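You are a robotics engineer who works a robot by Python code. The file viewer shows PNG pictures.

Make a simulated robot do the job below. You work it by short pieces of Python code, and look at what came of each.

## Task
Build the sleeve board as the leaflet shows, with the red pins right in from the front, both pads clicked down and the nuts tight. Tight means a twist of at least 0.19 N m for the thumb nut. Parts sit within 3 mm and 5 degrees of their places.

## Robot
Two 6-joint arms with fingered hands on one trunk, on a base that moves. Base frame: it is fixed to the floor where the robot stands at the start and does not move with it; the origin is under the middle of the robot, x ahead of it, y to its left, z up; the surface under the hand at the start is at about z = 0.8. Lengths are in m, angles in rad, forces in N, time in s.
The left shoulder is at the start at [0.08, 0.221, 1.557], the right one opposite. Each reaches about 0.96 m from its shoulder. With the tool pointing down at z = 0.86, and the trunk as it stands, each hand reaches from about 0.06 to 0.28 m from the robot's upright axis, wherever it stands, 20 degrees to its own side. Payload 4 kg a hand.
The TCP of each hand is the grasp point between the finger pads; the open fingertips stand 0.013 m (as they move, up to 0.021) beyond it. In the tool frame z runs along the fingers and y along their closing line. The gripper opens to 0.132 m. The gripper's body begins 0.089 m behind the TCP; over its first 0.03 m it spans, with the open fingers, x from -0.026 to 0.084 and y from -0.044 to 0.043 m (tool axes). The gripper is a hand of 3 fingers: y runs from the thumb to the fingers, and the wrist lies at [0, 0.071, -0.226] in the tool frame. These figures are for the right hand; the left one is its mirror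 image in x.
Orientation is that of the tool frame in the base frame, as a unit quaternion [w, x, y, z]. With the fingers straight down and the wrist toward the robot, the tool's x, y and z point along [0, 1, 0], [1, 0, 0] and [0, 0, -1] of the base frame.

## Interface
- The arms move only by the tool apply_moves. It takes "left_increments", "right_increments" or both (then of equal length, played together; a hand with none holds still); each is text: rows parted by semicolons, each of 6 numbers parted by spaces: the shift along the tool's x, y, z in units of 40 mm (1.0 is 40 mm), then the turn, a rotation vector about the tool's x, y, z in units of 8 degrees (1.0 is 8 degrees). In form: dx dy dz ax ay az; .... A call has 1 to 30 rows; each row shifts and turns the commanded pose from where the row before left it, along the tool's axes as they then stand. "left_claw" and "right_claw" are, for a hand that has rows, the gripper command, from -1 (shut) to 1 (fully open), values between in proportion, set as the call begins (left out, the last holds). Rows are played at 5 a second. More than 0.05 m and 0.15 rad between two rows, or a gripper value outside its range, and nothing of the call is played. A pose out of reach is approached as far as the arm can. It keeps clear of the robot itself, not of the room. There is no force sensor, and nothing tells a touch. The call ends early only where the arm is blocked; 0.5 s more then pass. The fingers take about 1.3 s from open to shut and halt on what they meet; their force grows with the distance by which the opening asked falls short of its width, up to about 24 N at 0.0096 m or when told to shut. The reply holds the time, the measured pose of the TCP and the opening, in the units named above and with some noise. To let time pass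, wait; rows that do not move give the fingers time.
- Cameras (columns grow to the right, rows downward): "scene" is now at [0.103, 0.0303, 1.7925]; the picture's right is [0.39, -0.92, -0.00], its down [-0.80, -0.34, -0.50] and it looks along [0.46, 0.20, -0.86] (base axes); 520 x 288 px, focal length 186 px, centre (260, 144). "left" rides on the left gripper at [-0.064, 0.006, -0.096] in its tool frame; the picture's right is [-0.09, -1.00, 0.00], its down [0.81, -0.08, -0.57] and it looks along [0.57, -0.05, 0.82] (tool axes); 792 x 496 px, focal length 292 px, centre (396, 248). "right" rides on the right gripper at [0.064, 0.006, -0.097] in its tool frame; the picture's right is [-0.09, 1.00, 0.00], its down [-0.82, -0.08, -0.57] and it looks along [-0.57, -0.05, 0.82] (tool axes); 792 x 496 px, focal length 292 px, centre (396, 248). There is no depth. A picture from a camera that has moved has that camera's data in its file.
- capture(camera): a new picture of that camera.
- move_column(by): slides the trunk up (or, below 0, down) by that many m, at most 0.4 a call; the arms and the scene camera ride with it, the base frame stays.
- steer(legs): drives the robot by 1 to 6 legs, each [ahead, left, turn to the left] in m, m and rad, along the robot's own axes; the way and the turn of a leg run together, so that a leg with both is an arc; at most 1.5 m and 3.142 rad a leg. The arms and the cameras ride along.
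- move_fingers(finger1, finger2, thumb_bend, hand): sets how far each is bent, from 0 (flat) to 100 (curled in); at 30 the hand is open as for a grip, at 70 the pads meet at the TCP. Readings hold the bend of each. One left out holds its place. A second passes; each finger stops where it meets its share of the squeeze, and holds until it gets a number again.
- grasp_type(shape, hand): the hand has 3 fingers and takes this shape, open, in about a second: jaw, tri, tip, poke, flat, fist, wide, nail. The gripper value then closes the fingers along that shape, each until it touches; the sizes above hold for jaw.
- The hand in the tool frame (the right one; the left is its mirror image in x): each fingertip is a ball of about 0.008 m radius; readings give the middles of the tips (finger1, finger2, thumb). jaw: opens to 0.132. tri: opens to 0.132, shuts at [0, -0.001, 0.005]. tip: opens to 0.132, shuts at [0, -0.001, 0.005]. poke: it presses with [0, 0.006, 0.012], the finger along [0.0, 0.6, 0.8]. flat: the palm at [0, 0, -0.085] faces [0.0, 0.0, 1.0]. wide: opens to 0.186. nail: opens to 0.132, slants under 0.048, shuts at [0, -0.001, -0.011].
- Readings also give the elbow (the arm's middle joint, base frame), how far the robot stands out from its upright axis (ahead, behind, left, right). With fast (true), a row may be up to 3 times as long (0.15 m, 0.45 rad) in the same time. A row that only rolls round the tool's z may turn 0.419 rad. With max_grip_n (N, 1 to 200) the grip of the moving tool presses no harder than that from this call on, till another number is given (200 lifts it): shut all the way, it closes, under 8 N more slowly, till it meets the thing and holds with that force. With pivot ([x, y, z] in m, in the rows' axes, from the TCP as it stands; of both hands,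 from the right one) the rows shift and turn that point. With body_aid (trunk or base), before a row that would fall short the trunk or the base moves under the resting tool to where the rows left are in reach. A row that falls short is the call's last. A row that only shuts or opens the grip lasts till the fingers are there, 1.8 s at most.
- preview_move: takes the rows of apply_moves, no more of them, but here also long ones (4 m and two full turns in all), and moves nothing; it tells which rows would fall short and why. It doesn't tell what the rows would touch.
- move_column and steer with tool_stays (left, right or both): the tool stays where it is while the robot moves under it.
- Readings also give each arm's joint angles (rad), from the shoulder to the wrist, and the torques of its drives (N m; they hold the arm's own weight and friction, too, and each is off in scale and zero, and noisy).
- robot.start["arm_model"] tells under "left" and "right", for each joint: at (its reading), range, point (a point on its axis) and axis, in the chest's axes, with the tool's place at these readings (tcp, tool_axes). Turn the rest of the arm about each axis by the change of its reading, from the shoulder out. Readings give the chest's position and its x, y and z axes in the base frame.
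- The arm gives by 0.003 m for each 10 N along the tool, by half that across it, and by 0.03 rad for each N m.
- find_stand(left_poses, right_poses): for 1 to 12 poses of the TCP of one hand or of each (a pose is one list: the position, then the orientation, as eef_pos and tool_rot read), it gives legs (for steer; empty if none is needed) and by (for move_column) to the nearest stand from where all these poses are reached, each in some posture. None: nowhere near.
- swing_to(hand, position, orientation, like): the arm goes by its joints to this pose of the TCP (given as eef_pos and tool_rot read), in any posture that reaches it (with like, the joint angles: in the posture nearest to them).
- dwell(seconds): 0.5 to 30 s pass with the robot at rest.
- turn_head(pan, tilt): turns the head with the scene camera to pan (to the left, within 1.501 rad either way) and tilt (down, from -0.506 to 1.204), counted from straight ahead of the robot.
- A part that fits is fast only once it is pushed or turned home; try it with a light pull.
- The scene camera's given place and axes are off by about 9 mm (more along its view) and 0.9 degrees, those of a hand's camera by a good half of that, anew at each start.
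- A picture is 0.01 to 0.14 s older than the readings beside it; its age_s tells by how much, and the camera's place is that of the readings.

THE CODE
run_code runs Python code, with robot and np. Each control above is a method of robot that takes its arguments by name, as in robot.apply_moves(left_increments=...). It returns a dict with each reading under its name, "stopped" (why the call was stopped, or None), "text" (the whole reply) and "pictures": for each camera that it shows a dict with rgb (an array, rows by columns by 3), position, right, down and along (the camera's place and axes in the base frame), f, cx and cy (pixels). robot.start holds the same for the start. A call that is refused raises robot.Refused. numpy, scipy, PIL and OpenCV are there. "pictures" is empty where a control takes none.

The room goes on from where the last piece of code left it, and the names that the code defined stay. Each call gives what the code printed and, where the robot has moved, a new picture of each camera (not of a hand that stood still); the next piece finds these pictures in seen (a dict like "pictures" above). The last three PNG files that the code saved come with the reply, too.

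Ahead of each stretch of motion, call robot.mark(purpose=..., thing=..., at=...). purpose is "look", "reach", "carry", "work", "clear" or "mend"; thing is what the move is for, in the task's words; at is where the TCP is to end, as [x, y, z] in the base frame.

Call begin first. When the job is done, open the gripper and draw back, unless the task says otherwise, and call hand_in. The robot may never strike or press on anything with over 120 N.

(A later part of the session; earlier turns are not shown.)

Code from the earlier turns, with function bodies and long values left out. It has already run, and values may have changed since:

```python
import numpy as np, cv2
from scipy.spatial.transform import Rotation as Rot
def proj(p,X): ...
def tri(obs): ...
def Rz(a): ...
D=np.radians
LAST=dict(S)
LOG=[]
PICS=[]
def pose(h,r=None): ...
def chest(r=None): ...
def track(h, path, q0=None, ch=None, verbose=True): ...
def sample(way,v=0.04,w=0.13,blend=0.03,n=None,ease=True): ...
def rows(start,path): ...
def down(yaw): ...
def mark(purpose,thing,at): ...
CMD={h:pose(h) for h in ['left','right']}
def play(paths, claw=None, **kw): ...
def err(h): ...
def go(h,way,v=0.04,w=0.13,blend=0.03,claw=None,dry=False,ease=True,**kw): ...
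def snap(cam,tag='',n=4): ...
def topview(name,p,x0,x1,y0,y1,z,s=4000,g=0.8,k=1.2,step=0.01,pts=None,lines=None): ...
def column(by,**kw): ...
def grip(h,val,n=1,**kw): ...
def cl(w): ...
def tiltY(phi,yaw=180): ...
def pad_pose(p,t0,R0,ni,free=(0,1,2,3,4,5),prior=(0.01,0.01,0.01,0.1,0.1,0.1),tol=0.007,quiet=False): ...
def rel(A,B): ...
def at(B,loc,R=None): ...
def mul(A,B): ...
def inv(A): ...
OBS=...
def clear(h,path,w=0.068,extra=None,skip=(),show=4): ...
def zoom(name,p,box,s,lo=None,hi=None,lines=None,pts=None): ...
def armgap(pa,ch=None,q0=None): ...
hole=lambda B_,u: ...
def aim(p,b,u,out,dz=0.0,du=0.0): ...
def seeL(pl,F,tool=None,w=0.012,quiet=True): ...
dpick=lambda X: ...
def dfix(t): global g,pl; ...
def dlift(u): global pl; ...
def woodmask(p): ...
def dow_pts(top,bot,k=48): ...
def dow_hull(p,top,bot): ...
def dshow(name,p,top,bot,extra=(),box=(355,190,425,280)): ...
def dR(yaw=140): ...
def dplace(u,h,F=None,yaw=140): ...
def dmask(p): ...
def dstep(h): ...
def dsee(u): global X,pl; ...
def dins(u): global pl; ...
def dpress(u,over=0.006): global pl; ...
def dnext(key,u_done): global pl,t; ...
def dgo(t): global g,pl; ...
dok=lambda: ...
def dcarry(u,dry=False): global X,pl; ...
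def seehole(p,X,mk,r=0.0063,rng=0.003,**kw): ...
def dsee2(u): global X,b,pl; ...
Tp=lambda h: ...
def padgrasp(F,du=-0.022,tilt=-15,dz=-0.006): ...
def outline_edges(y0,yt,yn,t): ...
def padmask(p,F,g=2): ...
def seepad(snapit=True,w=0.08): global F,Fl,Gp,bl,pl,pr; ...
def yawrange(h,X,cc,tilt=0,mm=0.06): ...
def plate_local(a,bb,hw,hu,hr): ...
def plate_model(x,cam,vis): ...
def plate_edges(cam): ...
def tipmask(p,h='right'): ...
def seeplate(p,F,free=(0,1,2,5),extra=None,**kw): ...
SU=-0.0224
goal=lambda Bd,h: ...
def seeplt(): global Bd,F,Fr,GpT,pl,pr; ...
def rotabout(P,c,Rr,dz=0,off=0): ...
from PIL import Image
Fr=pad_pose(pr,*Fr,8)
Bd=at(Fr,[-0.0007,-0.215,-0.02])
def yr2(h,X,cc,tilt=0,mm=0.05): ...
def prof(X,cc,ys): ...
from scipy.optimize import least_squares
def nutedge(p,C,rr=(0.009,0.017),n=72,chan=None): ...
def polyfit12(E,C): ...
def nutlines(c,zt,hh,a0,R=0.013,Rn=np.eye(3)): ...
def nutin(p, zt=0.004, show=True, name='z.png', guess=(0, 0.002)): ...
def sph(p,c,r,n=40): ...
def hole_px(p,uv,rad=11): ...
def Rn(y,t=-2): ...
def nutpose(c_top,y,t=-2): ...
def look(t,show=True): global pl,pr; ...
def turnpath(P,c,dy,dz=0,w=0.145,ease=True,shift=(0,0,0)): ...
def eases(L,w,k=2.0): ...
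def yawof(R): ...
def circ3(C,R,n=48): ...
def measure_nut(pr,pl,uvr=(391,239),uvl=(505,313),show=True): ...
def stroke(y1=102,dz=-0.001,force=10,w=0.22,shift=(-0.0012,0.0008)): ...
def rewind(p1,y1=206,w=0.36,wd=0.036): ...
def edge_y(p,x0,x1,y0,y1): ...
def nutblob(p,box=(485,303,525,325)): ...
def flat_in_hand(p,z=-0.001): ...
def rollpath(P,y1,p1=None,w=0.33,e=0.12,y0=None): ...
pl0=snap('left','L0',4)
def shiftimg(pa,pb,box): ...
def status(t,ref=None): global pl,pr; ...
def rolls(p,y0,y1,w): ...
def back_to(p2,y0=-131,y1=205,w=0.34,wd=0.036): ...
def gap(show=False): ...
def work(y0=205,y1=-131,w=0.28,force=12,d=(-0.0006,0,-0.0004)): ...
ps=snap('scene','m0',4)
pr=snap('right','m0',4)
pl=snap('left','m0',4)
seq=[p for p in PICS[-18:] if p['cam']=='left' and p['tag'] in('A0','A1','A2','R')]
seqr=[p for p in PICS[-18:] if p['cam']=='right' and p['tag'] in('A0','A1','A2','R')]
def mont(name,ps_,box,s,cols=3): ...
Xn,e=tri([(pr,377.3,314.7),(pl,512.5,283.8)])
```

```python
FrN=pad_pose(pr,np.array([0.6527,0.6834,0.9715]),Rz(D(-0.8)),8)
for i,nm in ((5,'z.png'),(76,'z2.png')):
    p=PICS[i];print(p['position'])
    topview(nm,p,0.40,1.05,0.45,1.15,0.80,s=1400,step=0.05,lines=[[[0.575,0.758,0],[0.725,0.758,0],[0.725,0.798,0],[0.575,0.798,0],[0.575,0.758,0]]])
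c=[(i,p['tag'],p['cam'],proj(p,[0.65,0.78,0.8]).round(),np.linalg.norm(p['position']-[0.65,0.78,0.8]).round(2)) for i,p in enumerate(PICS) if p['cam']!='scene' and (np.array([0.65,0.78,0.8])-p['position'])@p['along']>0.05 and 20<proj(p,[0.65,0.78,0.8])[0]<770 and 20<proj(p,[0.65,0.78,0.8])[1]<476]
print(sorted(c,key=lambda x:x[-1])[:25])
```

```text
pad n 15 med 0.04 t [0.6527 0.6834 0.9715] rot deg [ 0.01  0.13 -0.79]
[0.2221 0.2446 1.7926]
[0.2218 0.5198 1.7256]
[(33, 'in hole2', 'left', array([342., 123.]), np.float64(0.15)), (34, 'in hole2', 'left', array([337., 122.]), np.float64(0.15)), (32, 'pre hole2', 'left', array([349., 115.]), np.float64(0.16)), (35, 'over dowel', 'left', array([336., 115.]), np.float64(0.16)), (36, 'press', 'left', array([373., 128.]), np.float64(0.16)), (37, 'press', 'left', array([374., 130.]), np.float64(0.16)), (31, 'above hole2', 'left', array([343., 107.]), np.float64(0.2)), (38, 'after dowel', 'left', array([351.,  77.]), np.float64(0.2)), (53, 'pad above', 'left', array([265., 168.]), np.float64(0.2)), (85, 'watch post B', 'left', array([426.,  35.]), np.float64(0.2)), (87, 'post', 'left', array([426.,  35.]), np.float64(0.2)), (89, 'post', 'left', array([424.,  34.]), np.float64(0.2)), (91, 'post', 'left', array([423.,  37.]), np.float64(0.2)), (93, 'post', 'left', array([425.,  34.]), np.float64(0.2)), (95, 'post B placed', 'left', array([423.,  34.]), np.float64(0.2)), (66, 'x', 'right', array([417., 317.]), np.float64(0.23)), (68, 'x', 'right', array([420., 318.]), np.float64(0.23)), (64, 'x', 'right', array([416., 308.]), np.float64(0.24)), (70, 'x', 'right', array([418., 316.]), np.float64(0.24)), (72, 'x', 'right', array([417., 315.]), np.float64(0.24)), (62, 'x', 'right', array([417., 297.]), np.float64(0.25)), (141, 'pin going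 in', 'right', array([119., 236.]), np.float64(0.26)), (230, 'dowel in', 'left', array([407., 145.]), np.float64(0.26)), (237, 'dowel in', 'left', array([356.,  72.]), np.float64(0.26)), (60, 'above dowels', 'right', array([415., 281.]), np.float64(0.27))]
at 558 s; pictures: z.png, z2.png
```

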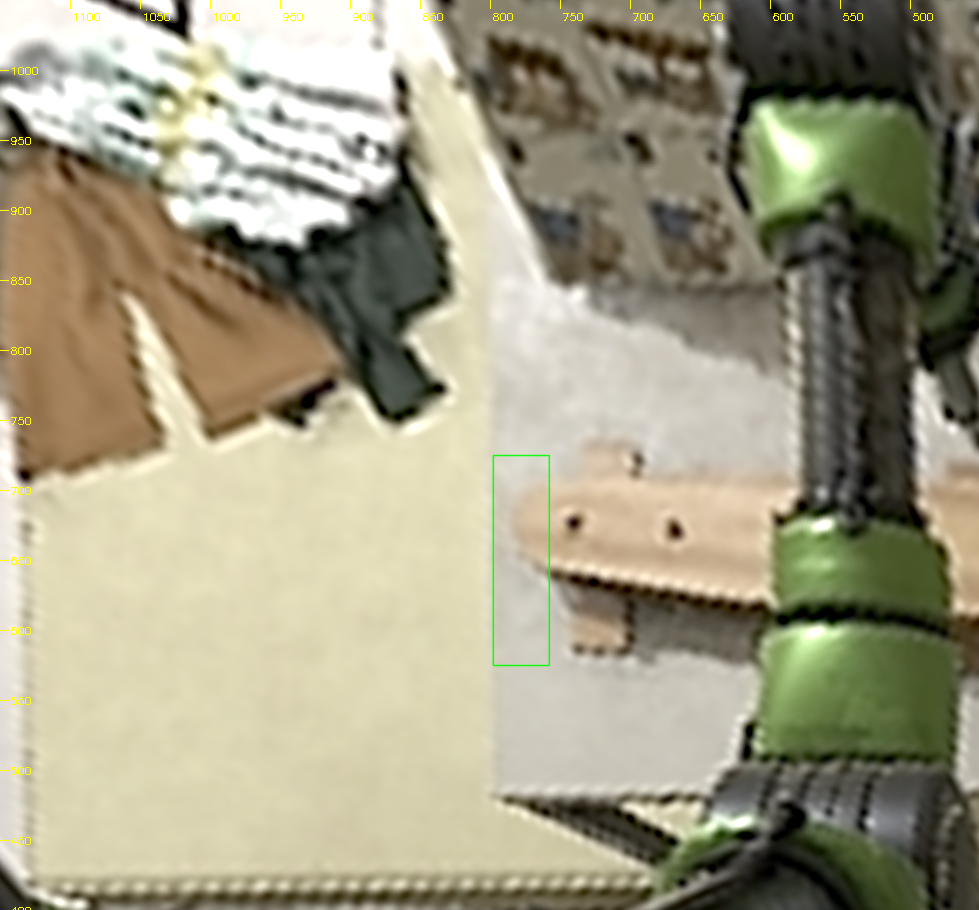

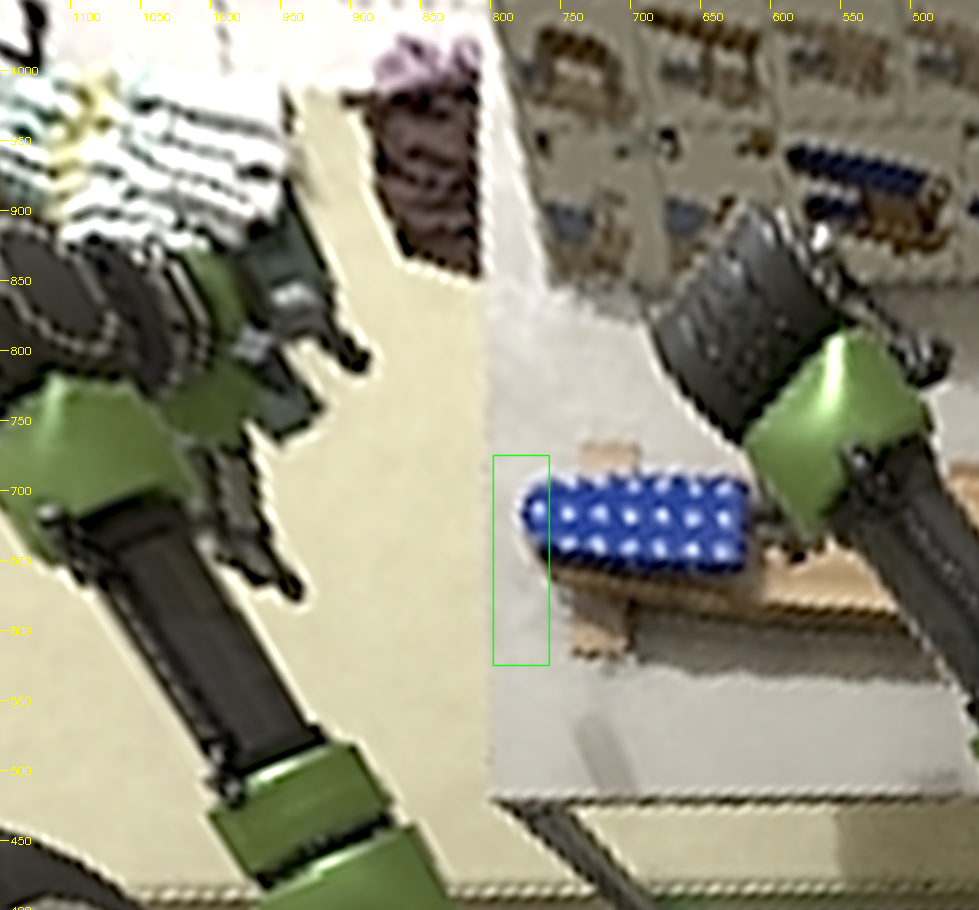

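```python
def flat(F): return (F[0],Rz(Rot.from_matrix(F[1]).as_rotvec()[2]))
BdN=at(flat(FrN),[-0.0007,-0.215,-0.02]);print(BdN[0],[ (k,OBS[k][1:],OBS[k][0][0]) for k in('top','bpad','h2','h3')])
old=flat(Bd);OBS0=dict(OBS)
def moveobs(Fnew):
    T=mul(Fnew,inv(old))
    for k in OBS0:
        if k not in('table','tray','leaflet'): OBS[k]=(mul(T,OBS0[k][0]),)+tuple(OBS0[k][1:])
moveobs(BdN)
RL=tiltY(-16,180-0.8)
gc=at(BdN,[0,0.115,-0.009])[0];GL=(gc-RL@[0,0,0.005],RL)
pre=(GL[0]-RL[:,2]*0.0+[0,0,0.062],RL)
wayL=[(CMD['left'][0]*0.4+pre[0]*0.6+[0,0,0.012],RL),pre,GL]
pL=sample([CMD['left']]+wayL,0.03,0.1,0.025);track('left',pL);clear('left',pL,w=0.112);clear('left',pL[:-3],w=0.13)
# after sliding back: arm gap over a whole stroke
GL2=(GL[0]+[0.003,-0.045,0],RL);Pg=(np.array([0.629,0.4036,0.9695]),down(205));path=[Pg]+rollpath(Pg,-131,w=0.28)
track('left',[GL2]);armgap({'left':[GL2]*len(path),'right':path})
# view from the left camera
pl_t=pl['tool'];cam=rel(pl_t,(pl['position'],np.c_[pl['right'],pl['down'],pl['along']])) if False else None
Rc=pl_t[1].T@np.c_[pl['right'],pl['down'],pl['along']];tc=pl_t[1].T@(pl['position']-pl_t[0])
def fakecam(P,tc=tc,Rc=Rc):
    R=P[1]@Rc;return dict(position=P[0]+P[1]@tc,right=R[:,0],down=R[:,1],along=R[:,2],f=pl['f'],cx=pl['cx'],cy=pl['cy'])
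fc=fakecam(GL2);print(fc['position'],proj(fc,[[0.629,0.403,0.9537],[0.629,0.403,0.964],[0.683,0.403,0.9537],[0.629,0.455,0.971]]))
```

```text
[0.649  0.4685 0.9515] [('top', ((-0.045, -0.04, 0.085), (0.045, 0.4, 0.11)), array([0.6569, 0.4245, 0.8397])), ('bpad', ((-0.045, -0.185, -0.02), (0.045, 0.185, 0)), array([0.6555, 0.64  , 0.9697])), ('h2', ((-0.066, -0.008, 0.089), (-0.045, 0.008, 0.105)), array([0.6569, 0.4245, 0.8397])), ('h3', ((-0.066, 0.162, 0.089), (-0.045, 0.178, 0.105)), array([0.6569, 0.4245, 0.8397]))]
left n 9 unreach 0 min margin 0.14 max jump 0.10 end [ 0.3   0.05  0.    1.49  0.51 -0.97  2.75]
clear [('bpad', 8, 7.0, 10), ('top', 10, 8.0, 10), ('h3', 20, 8.0, 6), ('post1', 40, 8.0, 5)]
clear [('bpad', 28, 5.0, 10), ('top', 46, 5.0, 10), ('h3', 55, 5.0, 5), ('ten1', 76, 5.0, 5)]
left n 1 unreach 0 min margin 0.12 max jump 0.62 end [ 0.19  0.03  0.    1.52  0.44 -0.92  2.88]
arm gap mm [97 94 76 57 42 30 23 18 20 29 43 60 56 48 47 52 62 71 64 61 63 70 80 85]
[0.6496 0.6225 1.0113] [[346.5346 376.7327]
 [344.6364 392.6243]
 [422.4911 379.8229]
 [336.4262 383.6068]]
at 558 s; pictures: none, as the robot has not moved
```

```python
for u,tl_,yw in ((0.128,-16,180),(0.128,-24,180),(0.128,-30,180),(0.21,-13,180)):
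    RL=tiltY(tl_,yw);gc=at(old,[0,u,-0.012])[0];G=(gc-RL@[0,0,0.005],RL)
    print(u,tl_);track('left',[G]);armgap({'left':[G]*len(path[::2]),'right':path[::2]})
    moveobs(old);clear('left',[G,G],w=0.112);fc=fakecam(G);print(fc['position'],proj(fc,[[0.629,0.403,0.9537],[0.629,0.403,0.964],[0.629,0.455,0.971]]).round())
moveobs(BdN)
```

```text
0.128 -16
left n 1 unreach 0 min margin 0.15 max jump 0.64 end [ 0.22  0.04  0.    1.5   0.46 -0.92  2.85]
arm gap mm [111  87  53  35  33  55  70  61  76  78  76  92]
clear [('h3', 7, 0.0, 6), ('top', 10, 0.0, 10), ('bpad', 11, 0.0, 10), ('post1', 32, 0.0, 5)]
[0.65   0.6367 1.0081] [[342. 386.]
 [340. 402.]
 [333. 396.]]
0.128 -24
left n 1 unreach 0 min margin 0.23 max jump 0.71 end [ 0.3   0.07  0.    1.43  0.64 -0.96  2.77]
arm gap mm [114 109  79  60  63  84  87  79  92  83  81  95]
clear [('h3', 4, 0.0, 6), ('top', 10, 0.0, 10), ('bpad', 11, 0.0, 10), ('post1', 32, 0.0, 5)]
[0.65   0.6455 0.9958] [[346. 358.]
 [344. 372.]
 [337. 372.]]
0.128 -30
left n 1 unreach 0 min margin 0.29 max jump 0.77 end [ 0.35  0.09  0.    1.37  0.76 -1.    2.71]
arm gap mm [114 115  94  79  81  84  96  92 104  86  83  95]
clear [('h3', 3, 0.0, 6), ('bpad', 8, 0.0, 8), ('top', 10, 0.0, 10), ('post1', 32, 0.0, 5)]
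[0.65   0.6509 0.9857] [[348. 338.]
 [347. 351.]
 [339. 355.]]
0.21 -13
left n 1 unreach 0 min margin 0.34 max jump 0.70 end [ 0.39  0.1   0.    1.44  0.51 -0.98  2.66]
arm gap mm [163 136 104  91  95 118 143 136 151 156 153 166]
clear [('top', 10, 0.0, 5), ('bpad', 12, 0.0, 10), ('h3', 12, 0.0, 0), ('post1', 34, 0.0, 0)]
[0.6494 0.715  1.0124] [[346. 423.]
 [345. 436.]
 [340. 434.]]
at 558 s; pictures: none, as the robot has not moved
```

```python
RL=tiltY(-19,180-0.8)
gc=at(BdN,[0,0.122,-0.012])[0];GL=(gc-RL@[0,0,0.005],RL)
pre=(GL[0]+[0,0,0.066],RL)
wayL=[(CMD['left'][0]*0.4+pre[0]*0.6+[0,0,0.012],RL),pre,GL]
pL=sample([CMD['left']]+wayL,0.03,0.1,0.025);track('left',pL);clear('left',pL,w=0.114)
mark('mend','sleeve board',GL[0])
upR=(CMD['right'][0]+[0,0,0.028],CMD['right'][1])
pR=sample([CMD['right'],upR],n=4);pR=pR+[pR[-1]]*(len(pL)-4)
armgap({'left':pL,'right':pR})
play({'left':pL,'right':pR},{'left':cl(0.114)});err('left');err('right')
pl=snap('left','hold0',3);pr=snap('right','hold0',3)
Fq=pad_pose(pr,*FrN,8)
```

```text
left n 9 unreach 0 min margin 0.16 max jump 0.11 end [ 0.34  0.07  0.    1.45  0.59 -0.99  2.7 ]
clear [('bpad', 10, 7.0, 10), ('top', 11, 7.5, 10), ('h3', 12, 8.0, 6), ('post1', 36, 8.0, 5)]
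arm gap mm [135 136 141 139 140 145 150 152 153]
left at [0.6484 0.5918 0.9438] meas-cmd mm [-2.3 -0.2 -0.4] deg [ 0.13 -0.01  0.04] w 0.1143 q [0.346, 0.054, 0.0, 1.48, 0.579, -1.0, 2.712]
right at [0.6287 0.4023 0.996 ] meas-cmd mm [ 0.2 -1.3  1.4] deg [ 0.    0.   -0.13] w 0.0351 q [-0.672, 0.204, 0.0, 1.478, -0.187, -1.004, -2.854]
pad n 25 med 0.06 t [0.6526 0.6825 0.9706] rot deg [-0.04  0.02 -0.82]
at 560 s; pictures: scene, right, left
```

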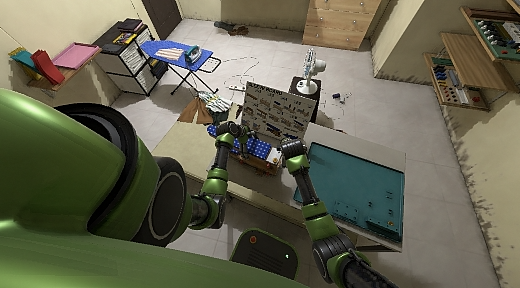

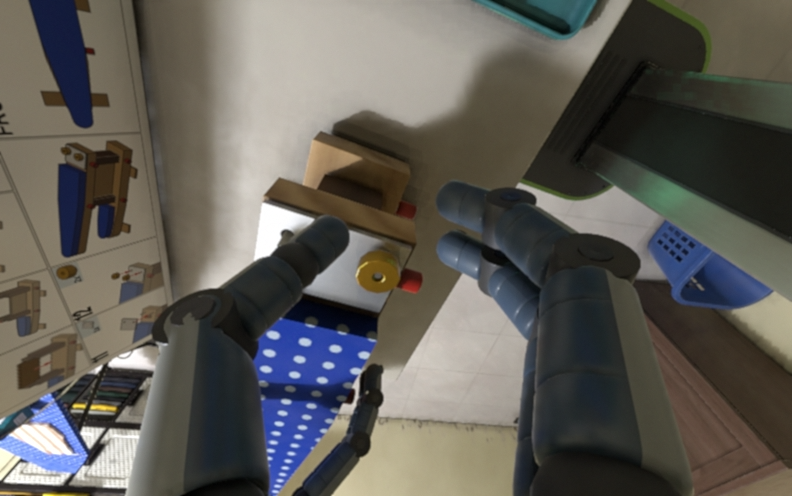

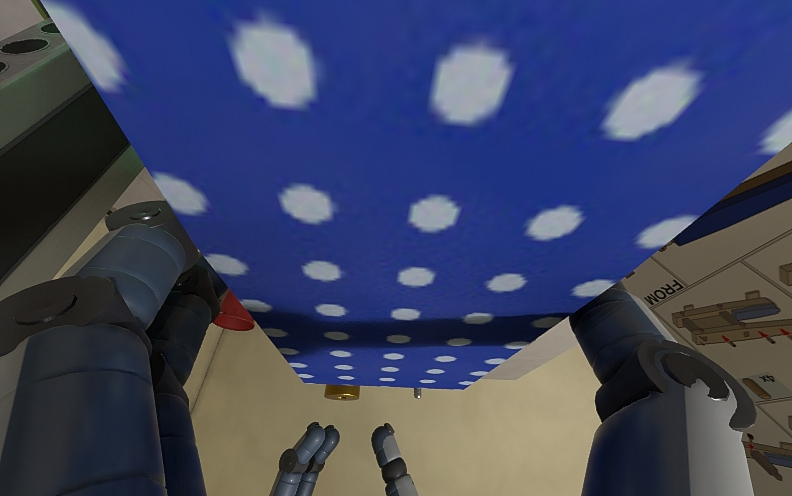

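```python
grip('left',-1,n=1,max_grip_n=20)
pl=snap('left','hold1',3)
BdN=at(flat(Fq),[-0.0007,-0.215,-0.02])
tgtB=(np.array([0.6558,0.4245,BdN[0][2]]),Rz(D(0.2)))
T=mul(tgtB,inv(BdN));Pn=mul(T,CMD['left']);print(Pn[0]-CMD['left'][0])
mark('mend','sleeve board',Pn[0])
go('left',[Pn],v=0.008)
print(LAST['left_joint torques'],LAST['left_fingertips'])
pl=snap('left','hold2',3);pr=snap('right','hold2',3)
Fq=pad_pose(pr,*at(tgtB,[0.0007,0.215,0.02]),8)
```

```text
left w 0.0855 [[-0.0122, 0.0472, 0.0051], [0.0123, 0.0487, 0.0048], [-0.001, -0.0536, 0.0033]] [46.0, 46.0, 43.0] t 562.2
[ 0.0048 -0.0431  0.    ]
left n 8 unreach 0 min margin 0.16 max jump 0.02 end [ 0.24  0.04  0.    1.49  0.51 -0.93  2.84]
left at [0.6552 0.5535 0.9468] meas-cmd mm [-0.3  4.5  2.6] deg [0.52 0.03 0.08] w 0.0829 q [0.237, 0.033, 0.0, 1.513, 0.497, -0.948, 2.847]
[-7.15, 9.92, -1.47, 6.34, 3.09, -0.51, 1.3] [[-0.0122, 0.0472, 0.0051], [0.0123, 0.0487, 0.0048], [-0.0008, -0.0529, 0.0043]]
pad n 11 med 0.04 t [0.6569 0.6269 0.9738] rot deg [1.08 0.08 0.2 ]
at 564 s; pictures: scene, left
```

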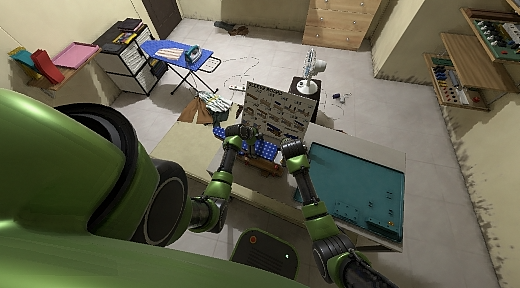

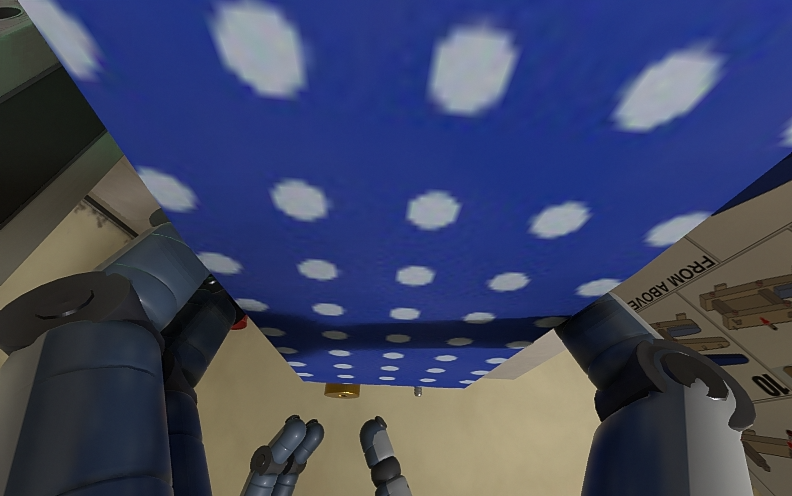

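```python
P=CMD['left']
play({'left':[(P[0]+[0,0.003,0],P[1]),(P[0]+[0,0.006,-0.001],P[1]),(P[0]+[0,0.0068,-0.003],P[1])]});err('left');print(LAST['left_joint torques'],LAST['left_fingertips'])
pl=snap('left','hold3',3);pr=snap('right','hold3',3)
Fq=pad_pose(pr,*at((tgtB[0]+[0,0.007,0],tgtB[1]),[0.0007,0.215,0.02]),8)
Image.fromarray(np.uint8(np.clip(pr['rgb'],0,255))).resize((1584,992),Image.LANCZOS).save('r.png')
```

```text
left at [0.6544 0.5574 0.9448] meas-cmd mm [-1.1  1.6  3.6] deg [ 0.47  0.26 -0.12] w 0.0829 q [0.251, 0.038, 0.0, 1.499, 0.513, -0.948, 2.827]
[-3.39, 11.03, -1.54, 5.45, 1.48, 0.19, 0.51] [[-0.0122, 0.0472, 0.0051], [0.0123, 0.0487, 0.0048], [-0.0008, -0.0529, 0.0043]]
pad n 10 med 0.05 t [0.6562 0.6502 0.9723] rot deg [0.08 0.04 0.27]
at 565 s; pictures: scene, r.png
```

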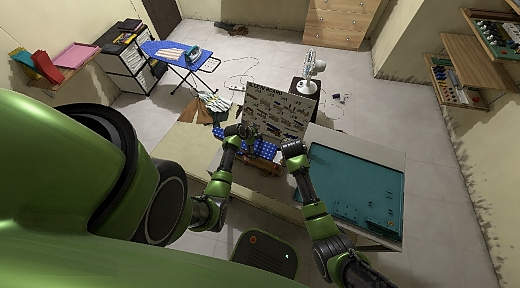

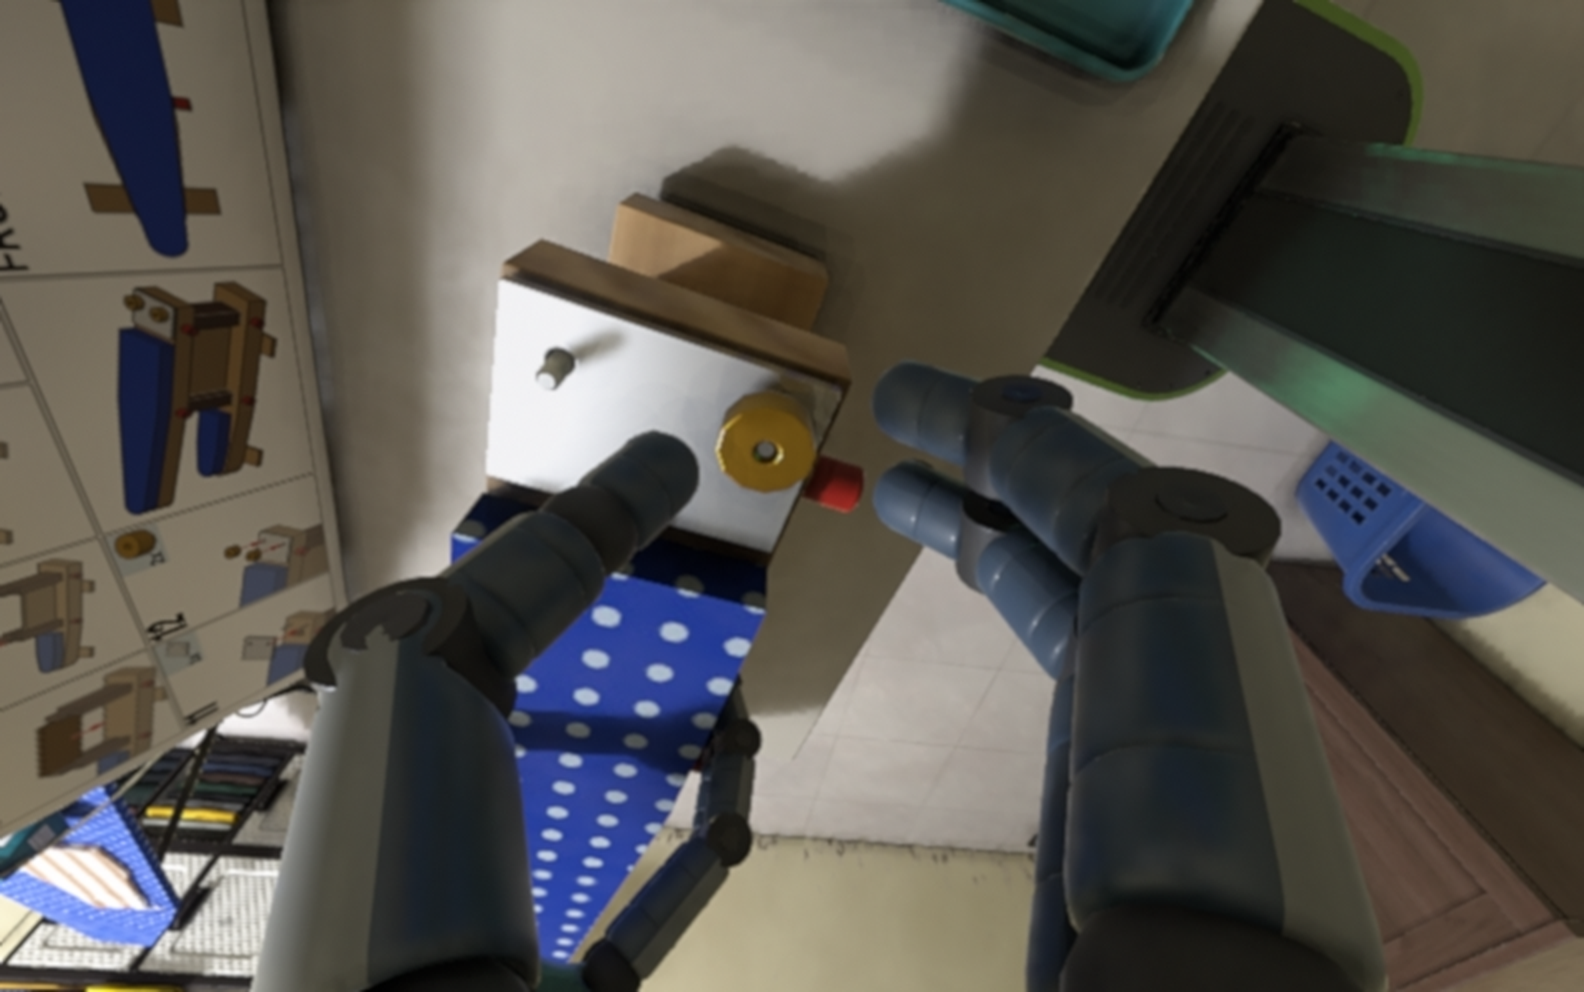

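```python
for r in LOG[-5:]: print(r['clock'],r['left_joint torques'])
BdN=at(flat(Fq),[-0.0007,-0.215,-0.02]);moveobs(BdN);S1=at(BdN,[-0.027,SU,0.003])[0];print('stud base',S1)
zoom('z.png',pl,(310,370,440,420),10)
zoom('z2.png',pr,(345,180,425,260),12)
Pg=(np.array([S1[0]-0.0003,S1[1]+0.001,0.9685]),down(205));path=[Pg]+rollpath(Pg,-131,w=0.28)
o=track('right',path);print(min(x[0][3] for x in o),min(x[0][5] for x in o))
armgap({'left':[CMD['left']]*len(path),'right':path})
print(robot.preview_move(right_increments=';'.join(rows(CMD['right'],path)))['text'])
```

```text
557.9 [-0.69, 4.68, -1.49, 7.03, 0.18, 0.24, 0.08]
560.1 [-0.42, 11.51, -1.53, 7.13, 0.26, 0.24, 0.05]
562.2 [-1.09, 12.45, -1.57, 6.92, 0.24, 0.12, 0.16]
564.3 [-7.15, 9.92, -1.47, 6.34, 3.09, -0.51, 1.3]
565.2 [-3.39, 11.03, -1.54, 5.45, 1.48, 0.19, 0.51]
stud base [0.6297 0.4127 0.9553]
right n 24 unreach 2 min margin 0.14 max jump 0.69 end [-0.62  0.24  0.    1.34  0.19 -0.9   2.85]
Traceback (most recent call last):
  File "code353", line 7, in <module>
    o=track('right',path);print(min(x[0][3] for x in o),min(x[0][5] for x in o))
                                ~~~^^^^^^^^^^^^^^^^^^^^
  File "code353", line 7, in <genexpr>
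    o=track('right',path);print(min(x[0][3] for x in o),min(x[0][5] for x in o))
                                    ~^^^
TypeError: 'NoneType' object is not subscriptable
at 565 s; pictures: z.png, z2.png
```

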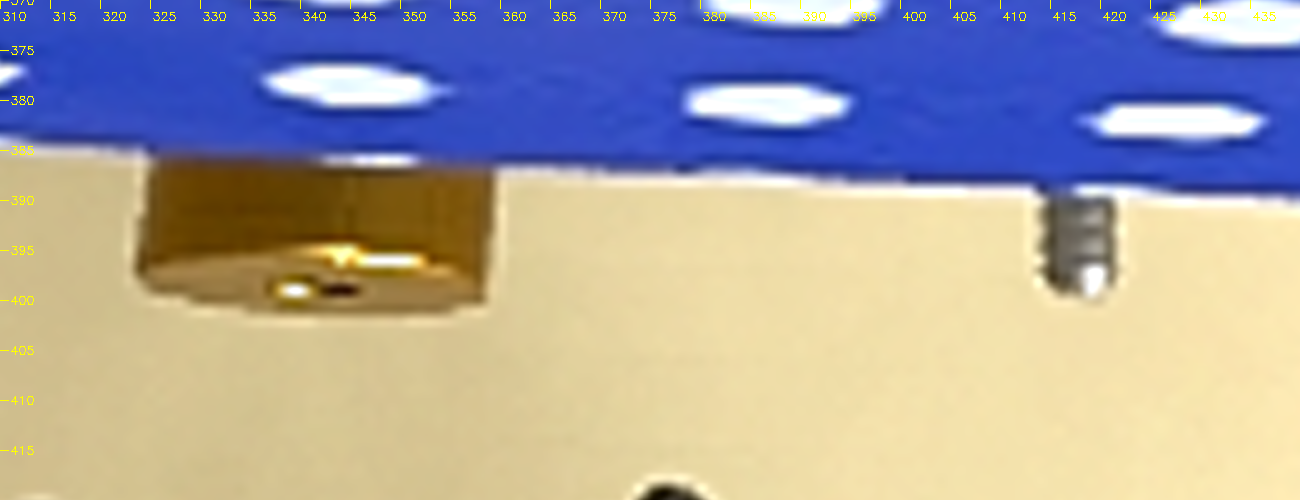

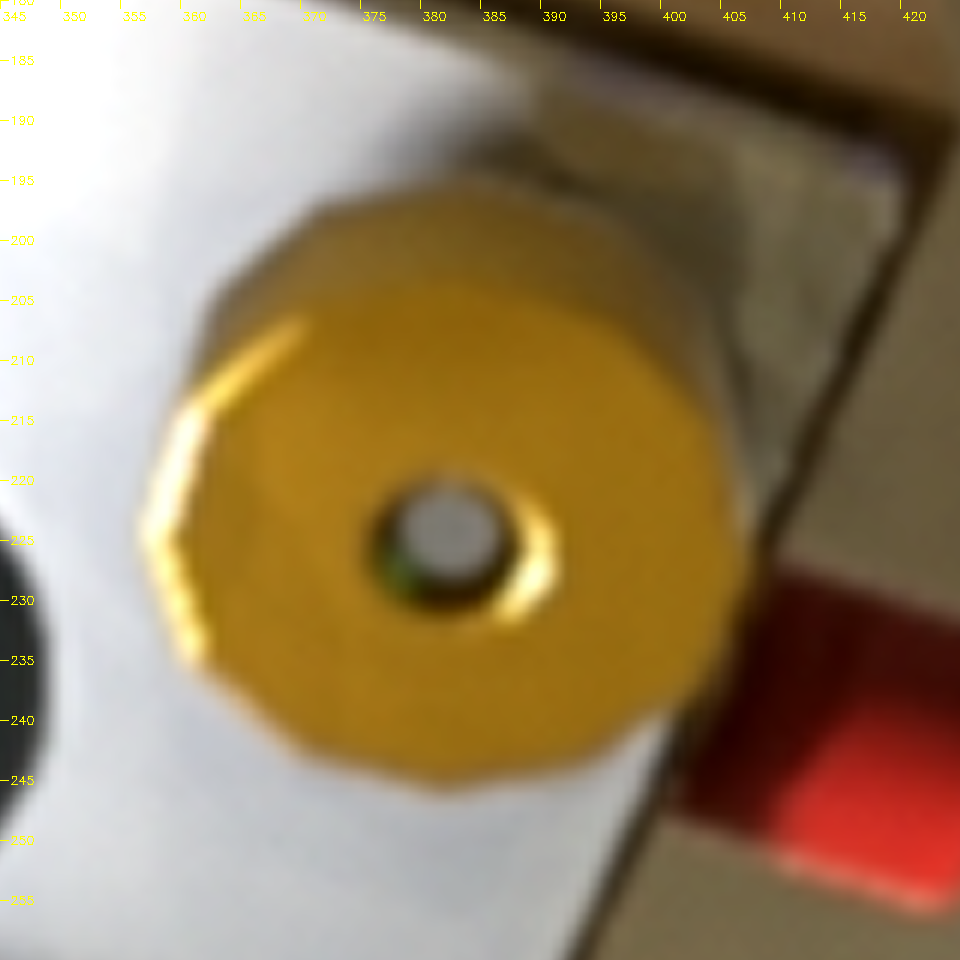

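```python
c0,Rc0=chest()
for dz in (-0.006,-0.008,-0.010,-0.012):
    o=track('right',path,ch=(c0+[0,0,dz],Rc0),verbose=False)
    print(dz,[min(x[0][i] for x in o if x is not None).round(2) for i in(3,5)],sum(x is None for x in o))
```

```text
-0.006 [np.float64(0.37), np.float64(-1.91)] 0
-0.008 [np.float64(0.41), np.float64(-1.92)] 0
-0.01 [np.float64(0.43), np.float64(-1.94)] 0
-0.012 [np.float64(0.46), np.float64(-1.95)] 0
at 565 s; pictures: none, as the robot has not moved
```

```python
mark('work','thumb nut',[S1[0],S1[1],0.970])
r=column(-0.011,tool_stays='left');print(r['stopped'],chest()[0]);err('left');print(LAST['left_joint torques'])
Pg=(np.array([0.6292,0.4134,0.9686]),down(205))
PL=CMD['left']
pR=sample([CMD['right'],(Pg[0]+[0,0,0.009],Pg[1]),Pg],0.007,0.1,0.005);pL=sample([PL,(PL[0]+[0,0.002,-0.0025],PL[1])],n=len(pR))
play({'left':pL,'right':pR},{'right':cl(0.036)});err('left');err('right');print(LAST['left_joint torques'],LAST['right_joint torques'])
path=rollpath(Pg,-131,w=0.28);o=track('right',path);print([min(x[0][i] for x in o if x is not None).round(2) for i in(3,5)])
armgap({'left':[CMD['left']]*len(path),'right':path})
print(robot.preview_move(right_increments=';'.join(rows(CMD['right'],path)))['text'])
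pl0=pl=snap('left','H0',4);pr=snap('right','H0',3);flat_in_hand(pr)
zoom('z.png',pl,(290,370,440,430),9)
```

```text
None [0.1257 0.307  1.5719]
left at [0.6546 0.5575 0.9447] meas-cmd mm [-1.   1.7  3.5] deg [0.35 0.04 0.  ] w 0.083 q [0.251, 0.037, 0.0, 1.529, 0.503, -0.972, 2.845]
[-3.33, 11.03, -1.59, 5.17, 1.18, 0.4, 0.38]
left at [0.6545 0.5582 0.9432] meas-cmd mm [-1.   0.4  4.5] deg [0.35 0.04 0.  ] w 0.0829 q [0.258, 0.04, 0.0, 1.522, 0.51, -0.97, 2.836]
right at [0.629  0.4119 0.9718] meas-cmd mm [-0.2 -1.5  3.2] deg [ 0.09 -0.07 -0.13] w 0.0351 q [-0.686, 0.227, 0.0, 1.401, -0.204, -0.955, -2.824]
[-3.15, 9.03, -1.57, 3.98, 0.67, 0.19, 0.29] [2.42, 17.44, -0.12, 11.1, -0.25, 0.69, 0.26]
right n 23 unreach 0 min margin 0.07 max jump 0.34 end [-0.62  0.24  0.    1.37  0.19 -0.93  2.85]
[np.float64(0.43), np.float64(-1.94)]
arm gap mm [109  90  73  57  45  39  38  39  47  61  78  70  63  61  67  77  82  74  71  73  79  89  94]
every row is in reach
right fingertips at the last pose, as now bent (base frame): [[0.496, 0.538, 0.965], [0.473, 0.548, 0.965], [0.507, 0.591, 0.966]]
hole [385.6 242. ] yaw 204.9 flat 3.4 in hand 8.4 apo 11.72 n 39
at 568 s; pictures: scene, right, z.png
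```

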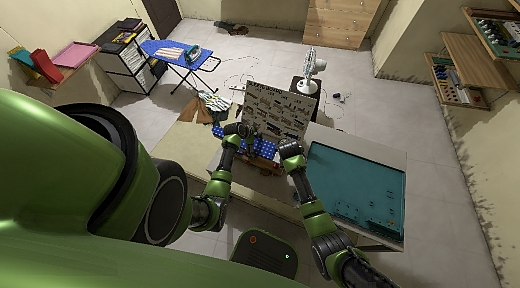

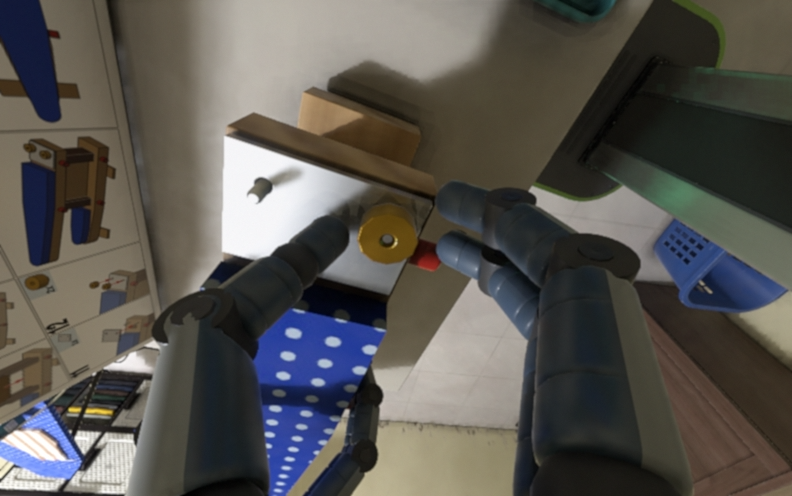

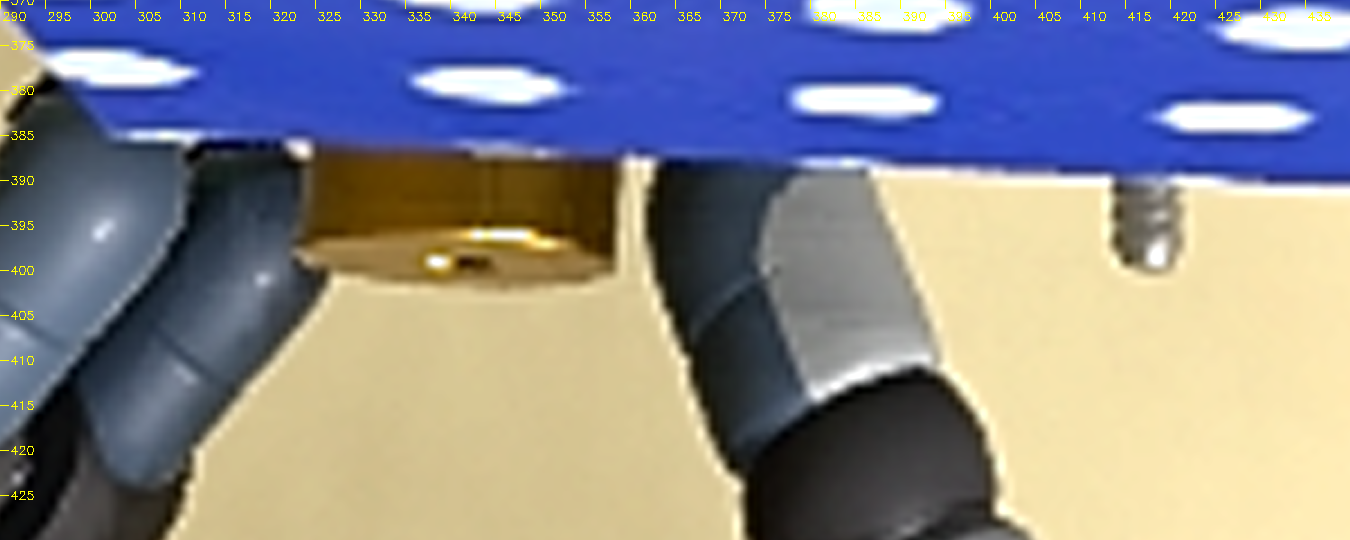

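```python
def nutc(p,zt,guess=None):
    Pt=p['tool'];C=np.r_[Pt[0][:2] if guess is None else guess[:2],zt]
    for it in range(3):
        E=nutedge(p,C,rr=(0.007,0.018),chan=lambda a:(a[...,0]-a[...,2])/(a.sum(-1)+30)*400)
        d=(E-C)@Pt[1];t=np.degrees(np.arctan2(d[:,0],d[:,1]))
        k=~((t>20)&(t<160))            # leave out the near side, where the nut's wall shows
        if LAST['right_grip_width']<0.025: k&=~((np.abs(t)>18)&(np.abs(t)<55))&(np.abs(t)<160)
        def res(x):
            dd=E[k,:2]-x[:2];tt=(np.arctan2(dd[:,1],dd[:,0])-x[2]+np.pi/12)%(np.pi/6)-np.pi/12
            return (np.hypot(*dd.T)*np.cos(tt)-0.0122)*1e3
        s=min((least_squares(res,[C[0],C[1],a],loss='soft_l1',f_scale=0.15,x_scale=[1e-3,1e-3,0.1]) for a in np.radians([0,10,20])),key=lambda s:s.cost)
        C=np.r_[s.x[:2],zt]
    return C,np.degrees(s.x[2])%30,k.sum(),np.median(np.abs(s.fun))
C,a,n,e=nutc(pr,0.9687);uv=proj(pr,C);print(C,a,n,e,uv,(pr['tool'][1].T@(C-pr['tool'][0])*1e3).round(1))
print(tri([(pr,*uv),(pl,341.3,399.2)]))
zoom('z.png',pr,(335,185,445,280),9,lines=[proj(pr,l) for l in nutlines(C,C[2],0.010,a,R=0.0126)])
zoom('z2.png',pr,(235,165,285,215),14)
print('back stud',tri([(pr,253.5,196.0),(pl,417.3,399.2)]))
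```

```text
[0.6296 0.4147 0.9687] 2.960884551793413 36 0.11267842141684994 [387.0092 239.4314] [-2.3 -1.9  3. ]
(array([0.63  , 0.4141, 0.9696]), [array([-0.4, -0.2]), array([-0.2,  0. ])])
back stud (array([0.6838, 0.4141, 0.9674]), [array([0.1, 0. ]), array([0., 0.])])
at 568 s; pictures: z.png, z2.png
```

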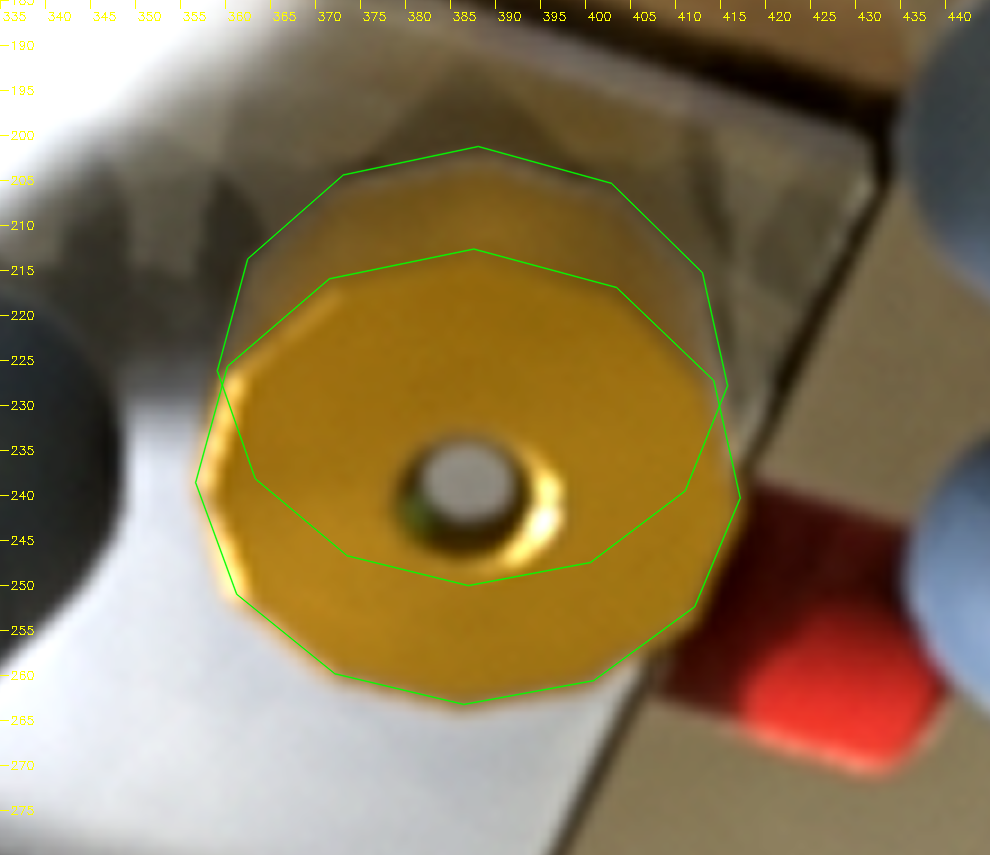

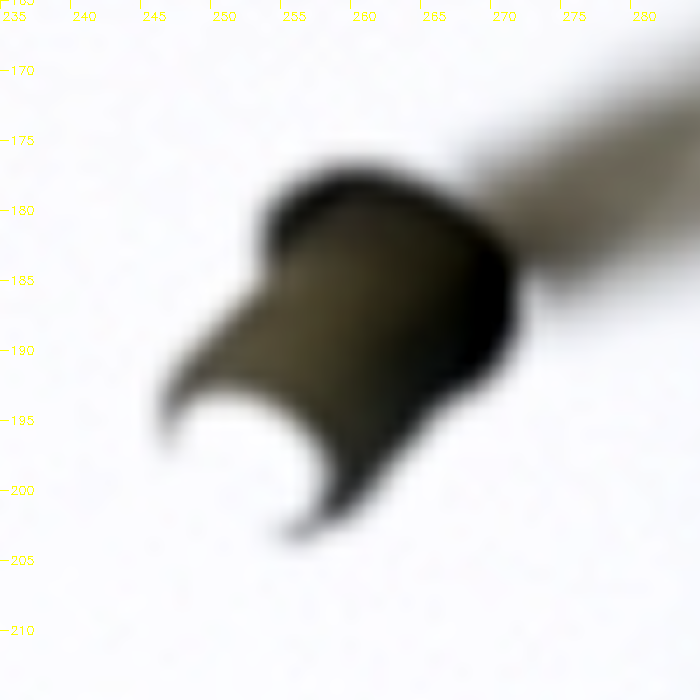

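```python
def height_over(p,F0):
    t,R=pad_pose(p,F0[0],Rz(Rot.from_matrix(F0[1]).as_rotvec()[2]),8,free=(0,1,2,5),quiet=True);S=at((t,R),[-0.0277,-0.215+SU,-0.017])[0]
    Pt=p['tool'];return S,(Pt[0]-S)*1e3
for i,p in enumerate(PICS):
    if p['cam']=='right' and i>=308 and p['tag'] in('nutA on2','nutA s1','nutA r1','nutA s2','nutA r2','s3b','L0','L1a','L1b','L1c','R1','A0','H0') or i==342:
        S,d=height_over(p,Fq if p['tag']=='H0' else Fr);print(i,p['tag'],'stud base',S.round(4),'TCP-stud',d.round(1))
```

```text
313 nutA on2 stud base [0.6287 0.4019 0.9539] TCP-stud [-1.7  0.9 18.8]
315 nutA s1 stud base [0.6303 0.4014 0.9538] TCP-stud [ 0.4  1.5 18.9]
317 nutA r1 stud base [0.6293 0.4022 0.9534] TCP-stud [ 0.3  0.3 18.3]
319 nutA s2 stud base [0.6294 0.4016 0.9537] TCP-stud [-1.   0.3 16.8]
320 nutA r2 stud base [0.629  0.4024 0.9534] TCP-stud [ 0.3 -0.4 18. ]
323 s3b stud base [0.6294 0.4022 0.9527] TCP-stud [ 0.4  0.5 15.7]
331 L0 stud base [0.6293 0.4021 0.9543] TCP-stud [ 1.1  1.4 16.5]
332 L1a stud base [0.629  0.4022 0.9549] TCP-stud [-0.3 -1.2 15.4]
334 L1b stud base [0.6313 0.403  0.9542] TCP-stud [-2.1  1.  15.2]
336 L1c stud base [0.6283 0.4032 0.9526] TCP-stud [ 0.9  0.3 17. ]
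338 R1 stud base [0.6298 0.4014 0.9546] TCP-stud [ 1.3  1.3 16.2]
340 A0 stud base [0.6285 0.4042 0.9531] TCP-stud [ 0.6 -0.8 17.4]
342 R stud base [0.6294 0.4014 0.9538] TCP-stud [-0.4  0.9 15.5]
363 H0 stud base [0.6298 0.4143 0.9541] TCP-stud [-1.  -2.4 17.6]
at 568 s; pictures: none, as the robot has not moved
```

```python
base=np.array([0.6294,0.4155])
Pg=(np.r_[base,0.9684],down(205))
path=rollpath(Pg,-131,w=0.28);o=track('right',path);print([min(x[0][i] for x in o if x is not None).round(2) for i in(3,5)])
assert all(x is not None for x in o)
play({'right':[Pg]})
def status(t):
    global pr,pl
    pr=snap('right',t,2);pl=snap('left',t,3)
    p,R=pose('right');S,d=height_over(pr,Fq)
    print(t,'clock',LAST['clock'],'meas-cmd',((p-CMD['right'][0])*1e3).round(1),'w',LAST['right_grip_width'],'tq',LAST['right_joint torques'],'Ltq',LAST['left_joint torques'],'\n   stud',S.round(4),'TCP-stud',d.round(1),'tips',LAST['right_fingertips'])
    return S,d
work(d=(0,0,0),w=0.26);status('B0')
zoom('z.png',pr,(300,160,480,300),6);zoom('z2.png',pl,(290,370,440,430),9)
```

```text
right n 23 unreach 0 min margin 0.08 max jump 0.34 end [-0.62  0.24  0.    1.37  0.18 -0.93  2.86]
[np.float64(0.39), np.float64(-1.92)]
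B0 clock 574.5 meas-cmd [0.  0.2 0.9] w 0.0169 tq [1.5, 19.08, 0.01, 12.07, 0.31, 0.75, 0.55] Ltq [-3.17, 9.87, -1.55, 4.2, 0.8, 0.31, 0.34] 
   stud [0.6295 0.4157 0.9531] TCP-stud [ 0.2 -0.4 16.1] tips [[0.012, 0.0113, 0.0046], [-0.0117, 0.0128, 0.0057], [0.0001, -0.0192, 0.0026]]
at 575 s; pictures: scene, right, z.png, z2.png
```

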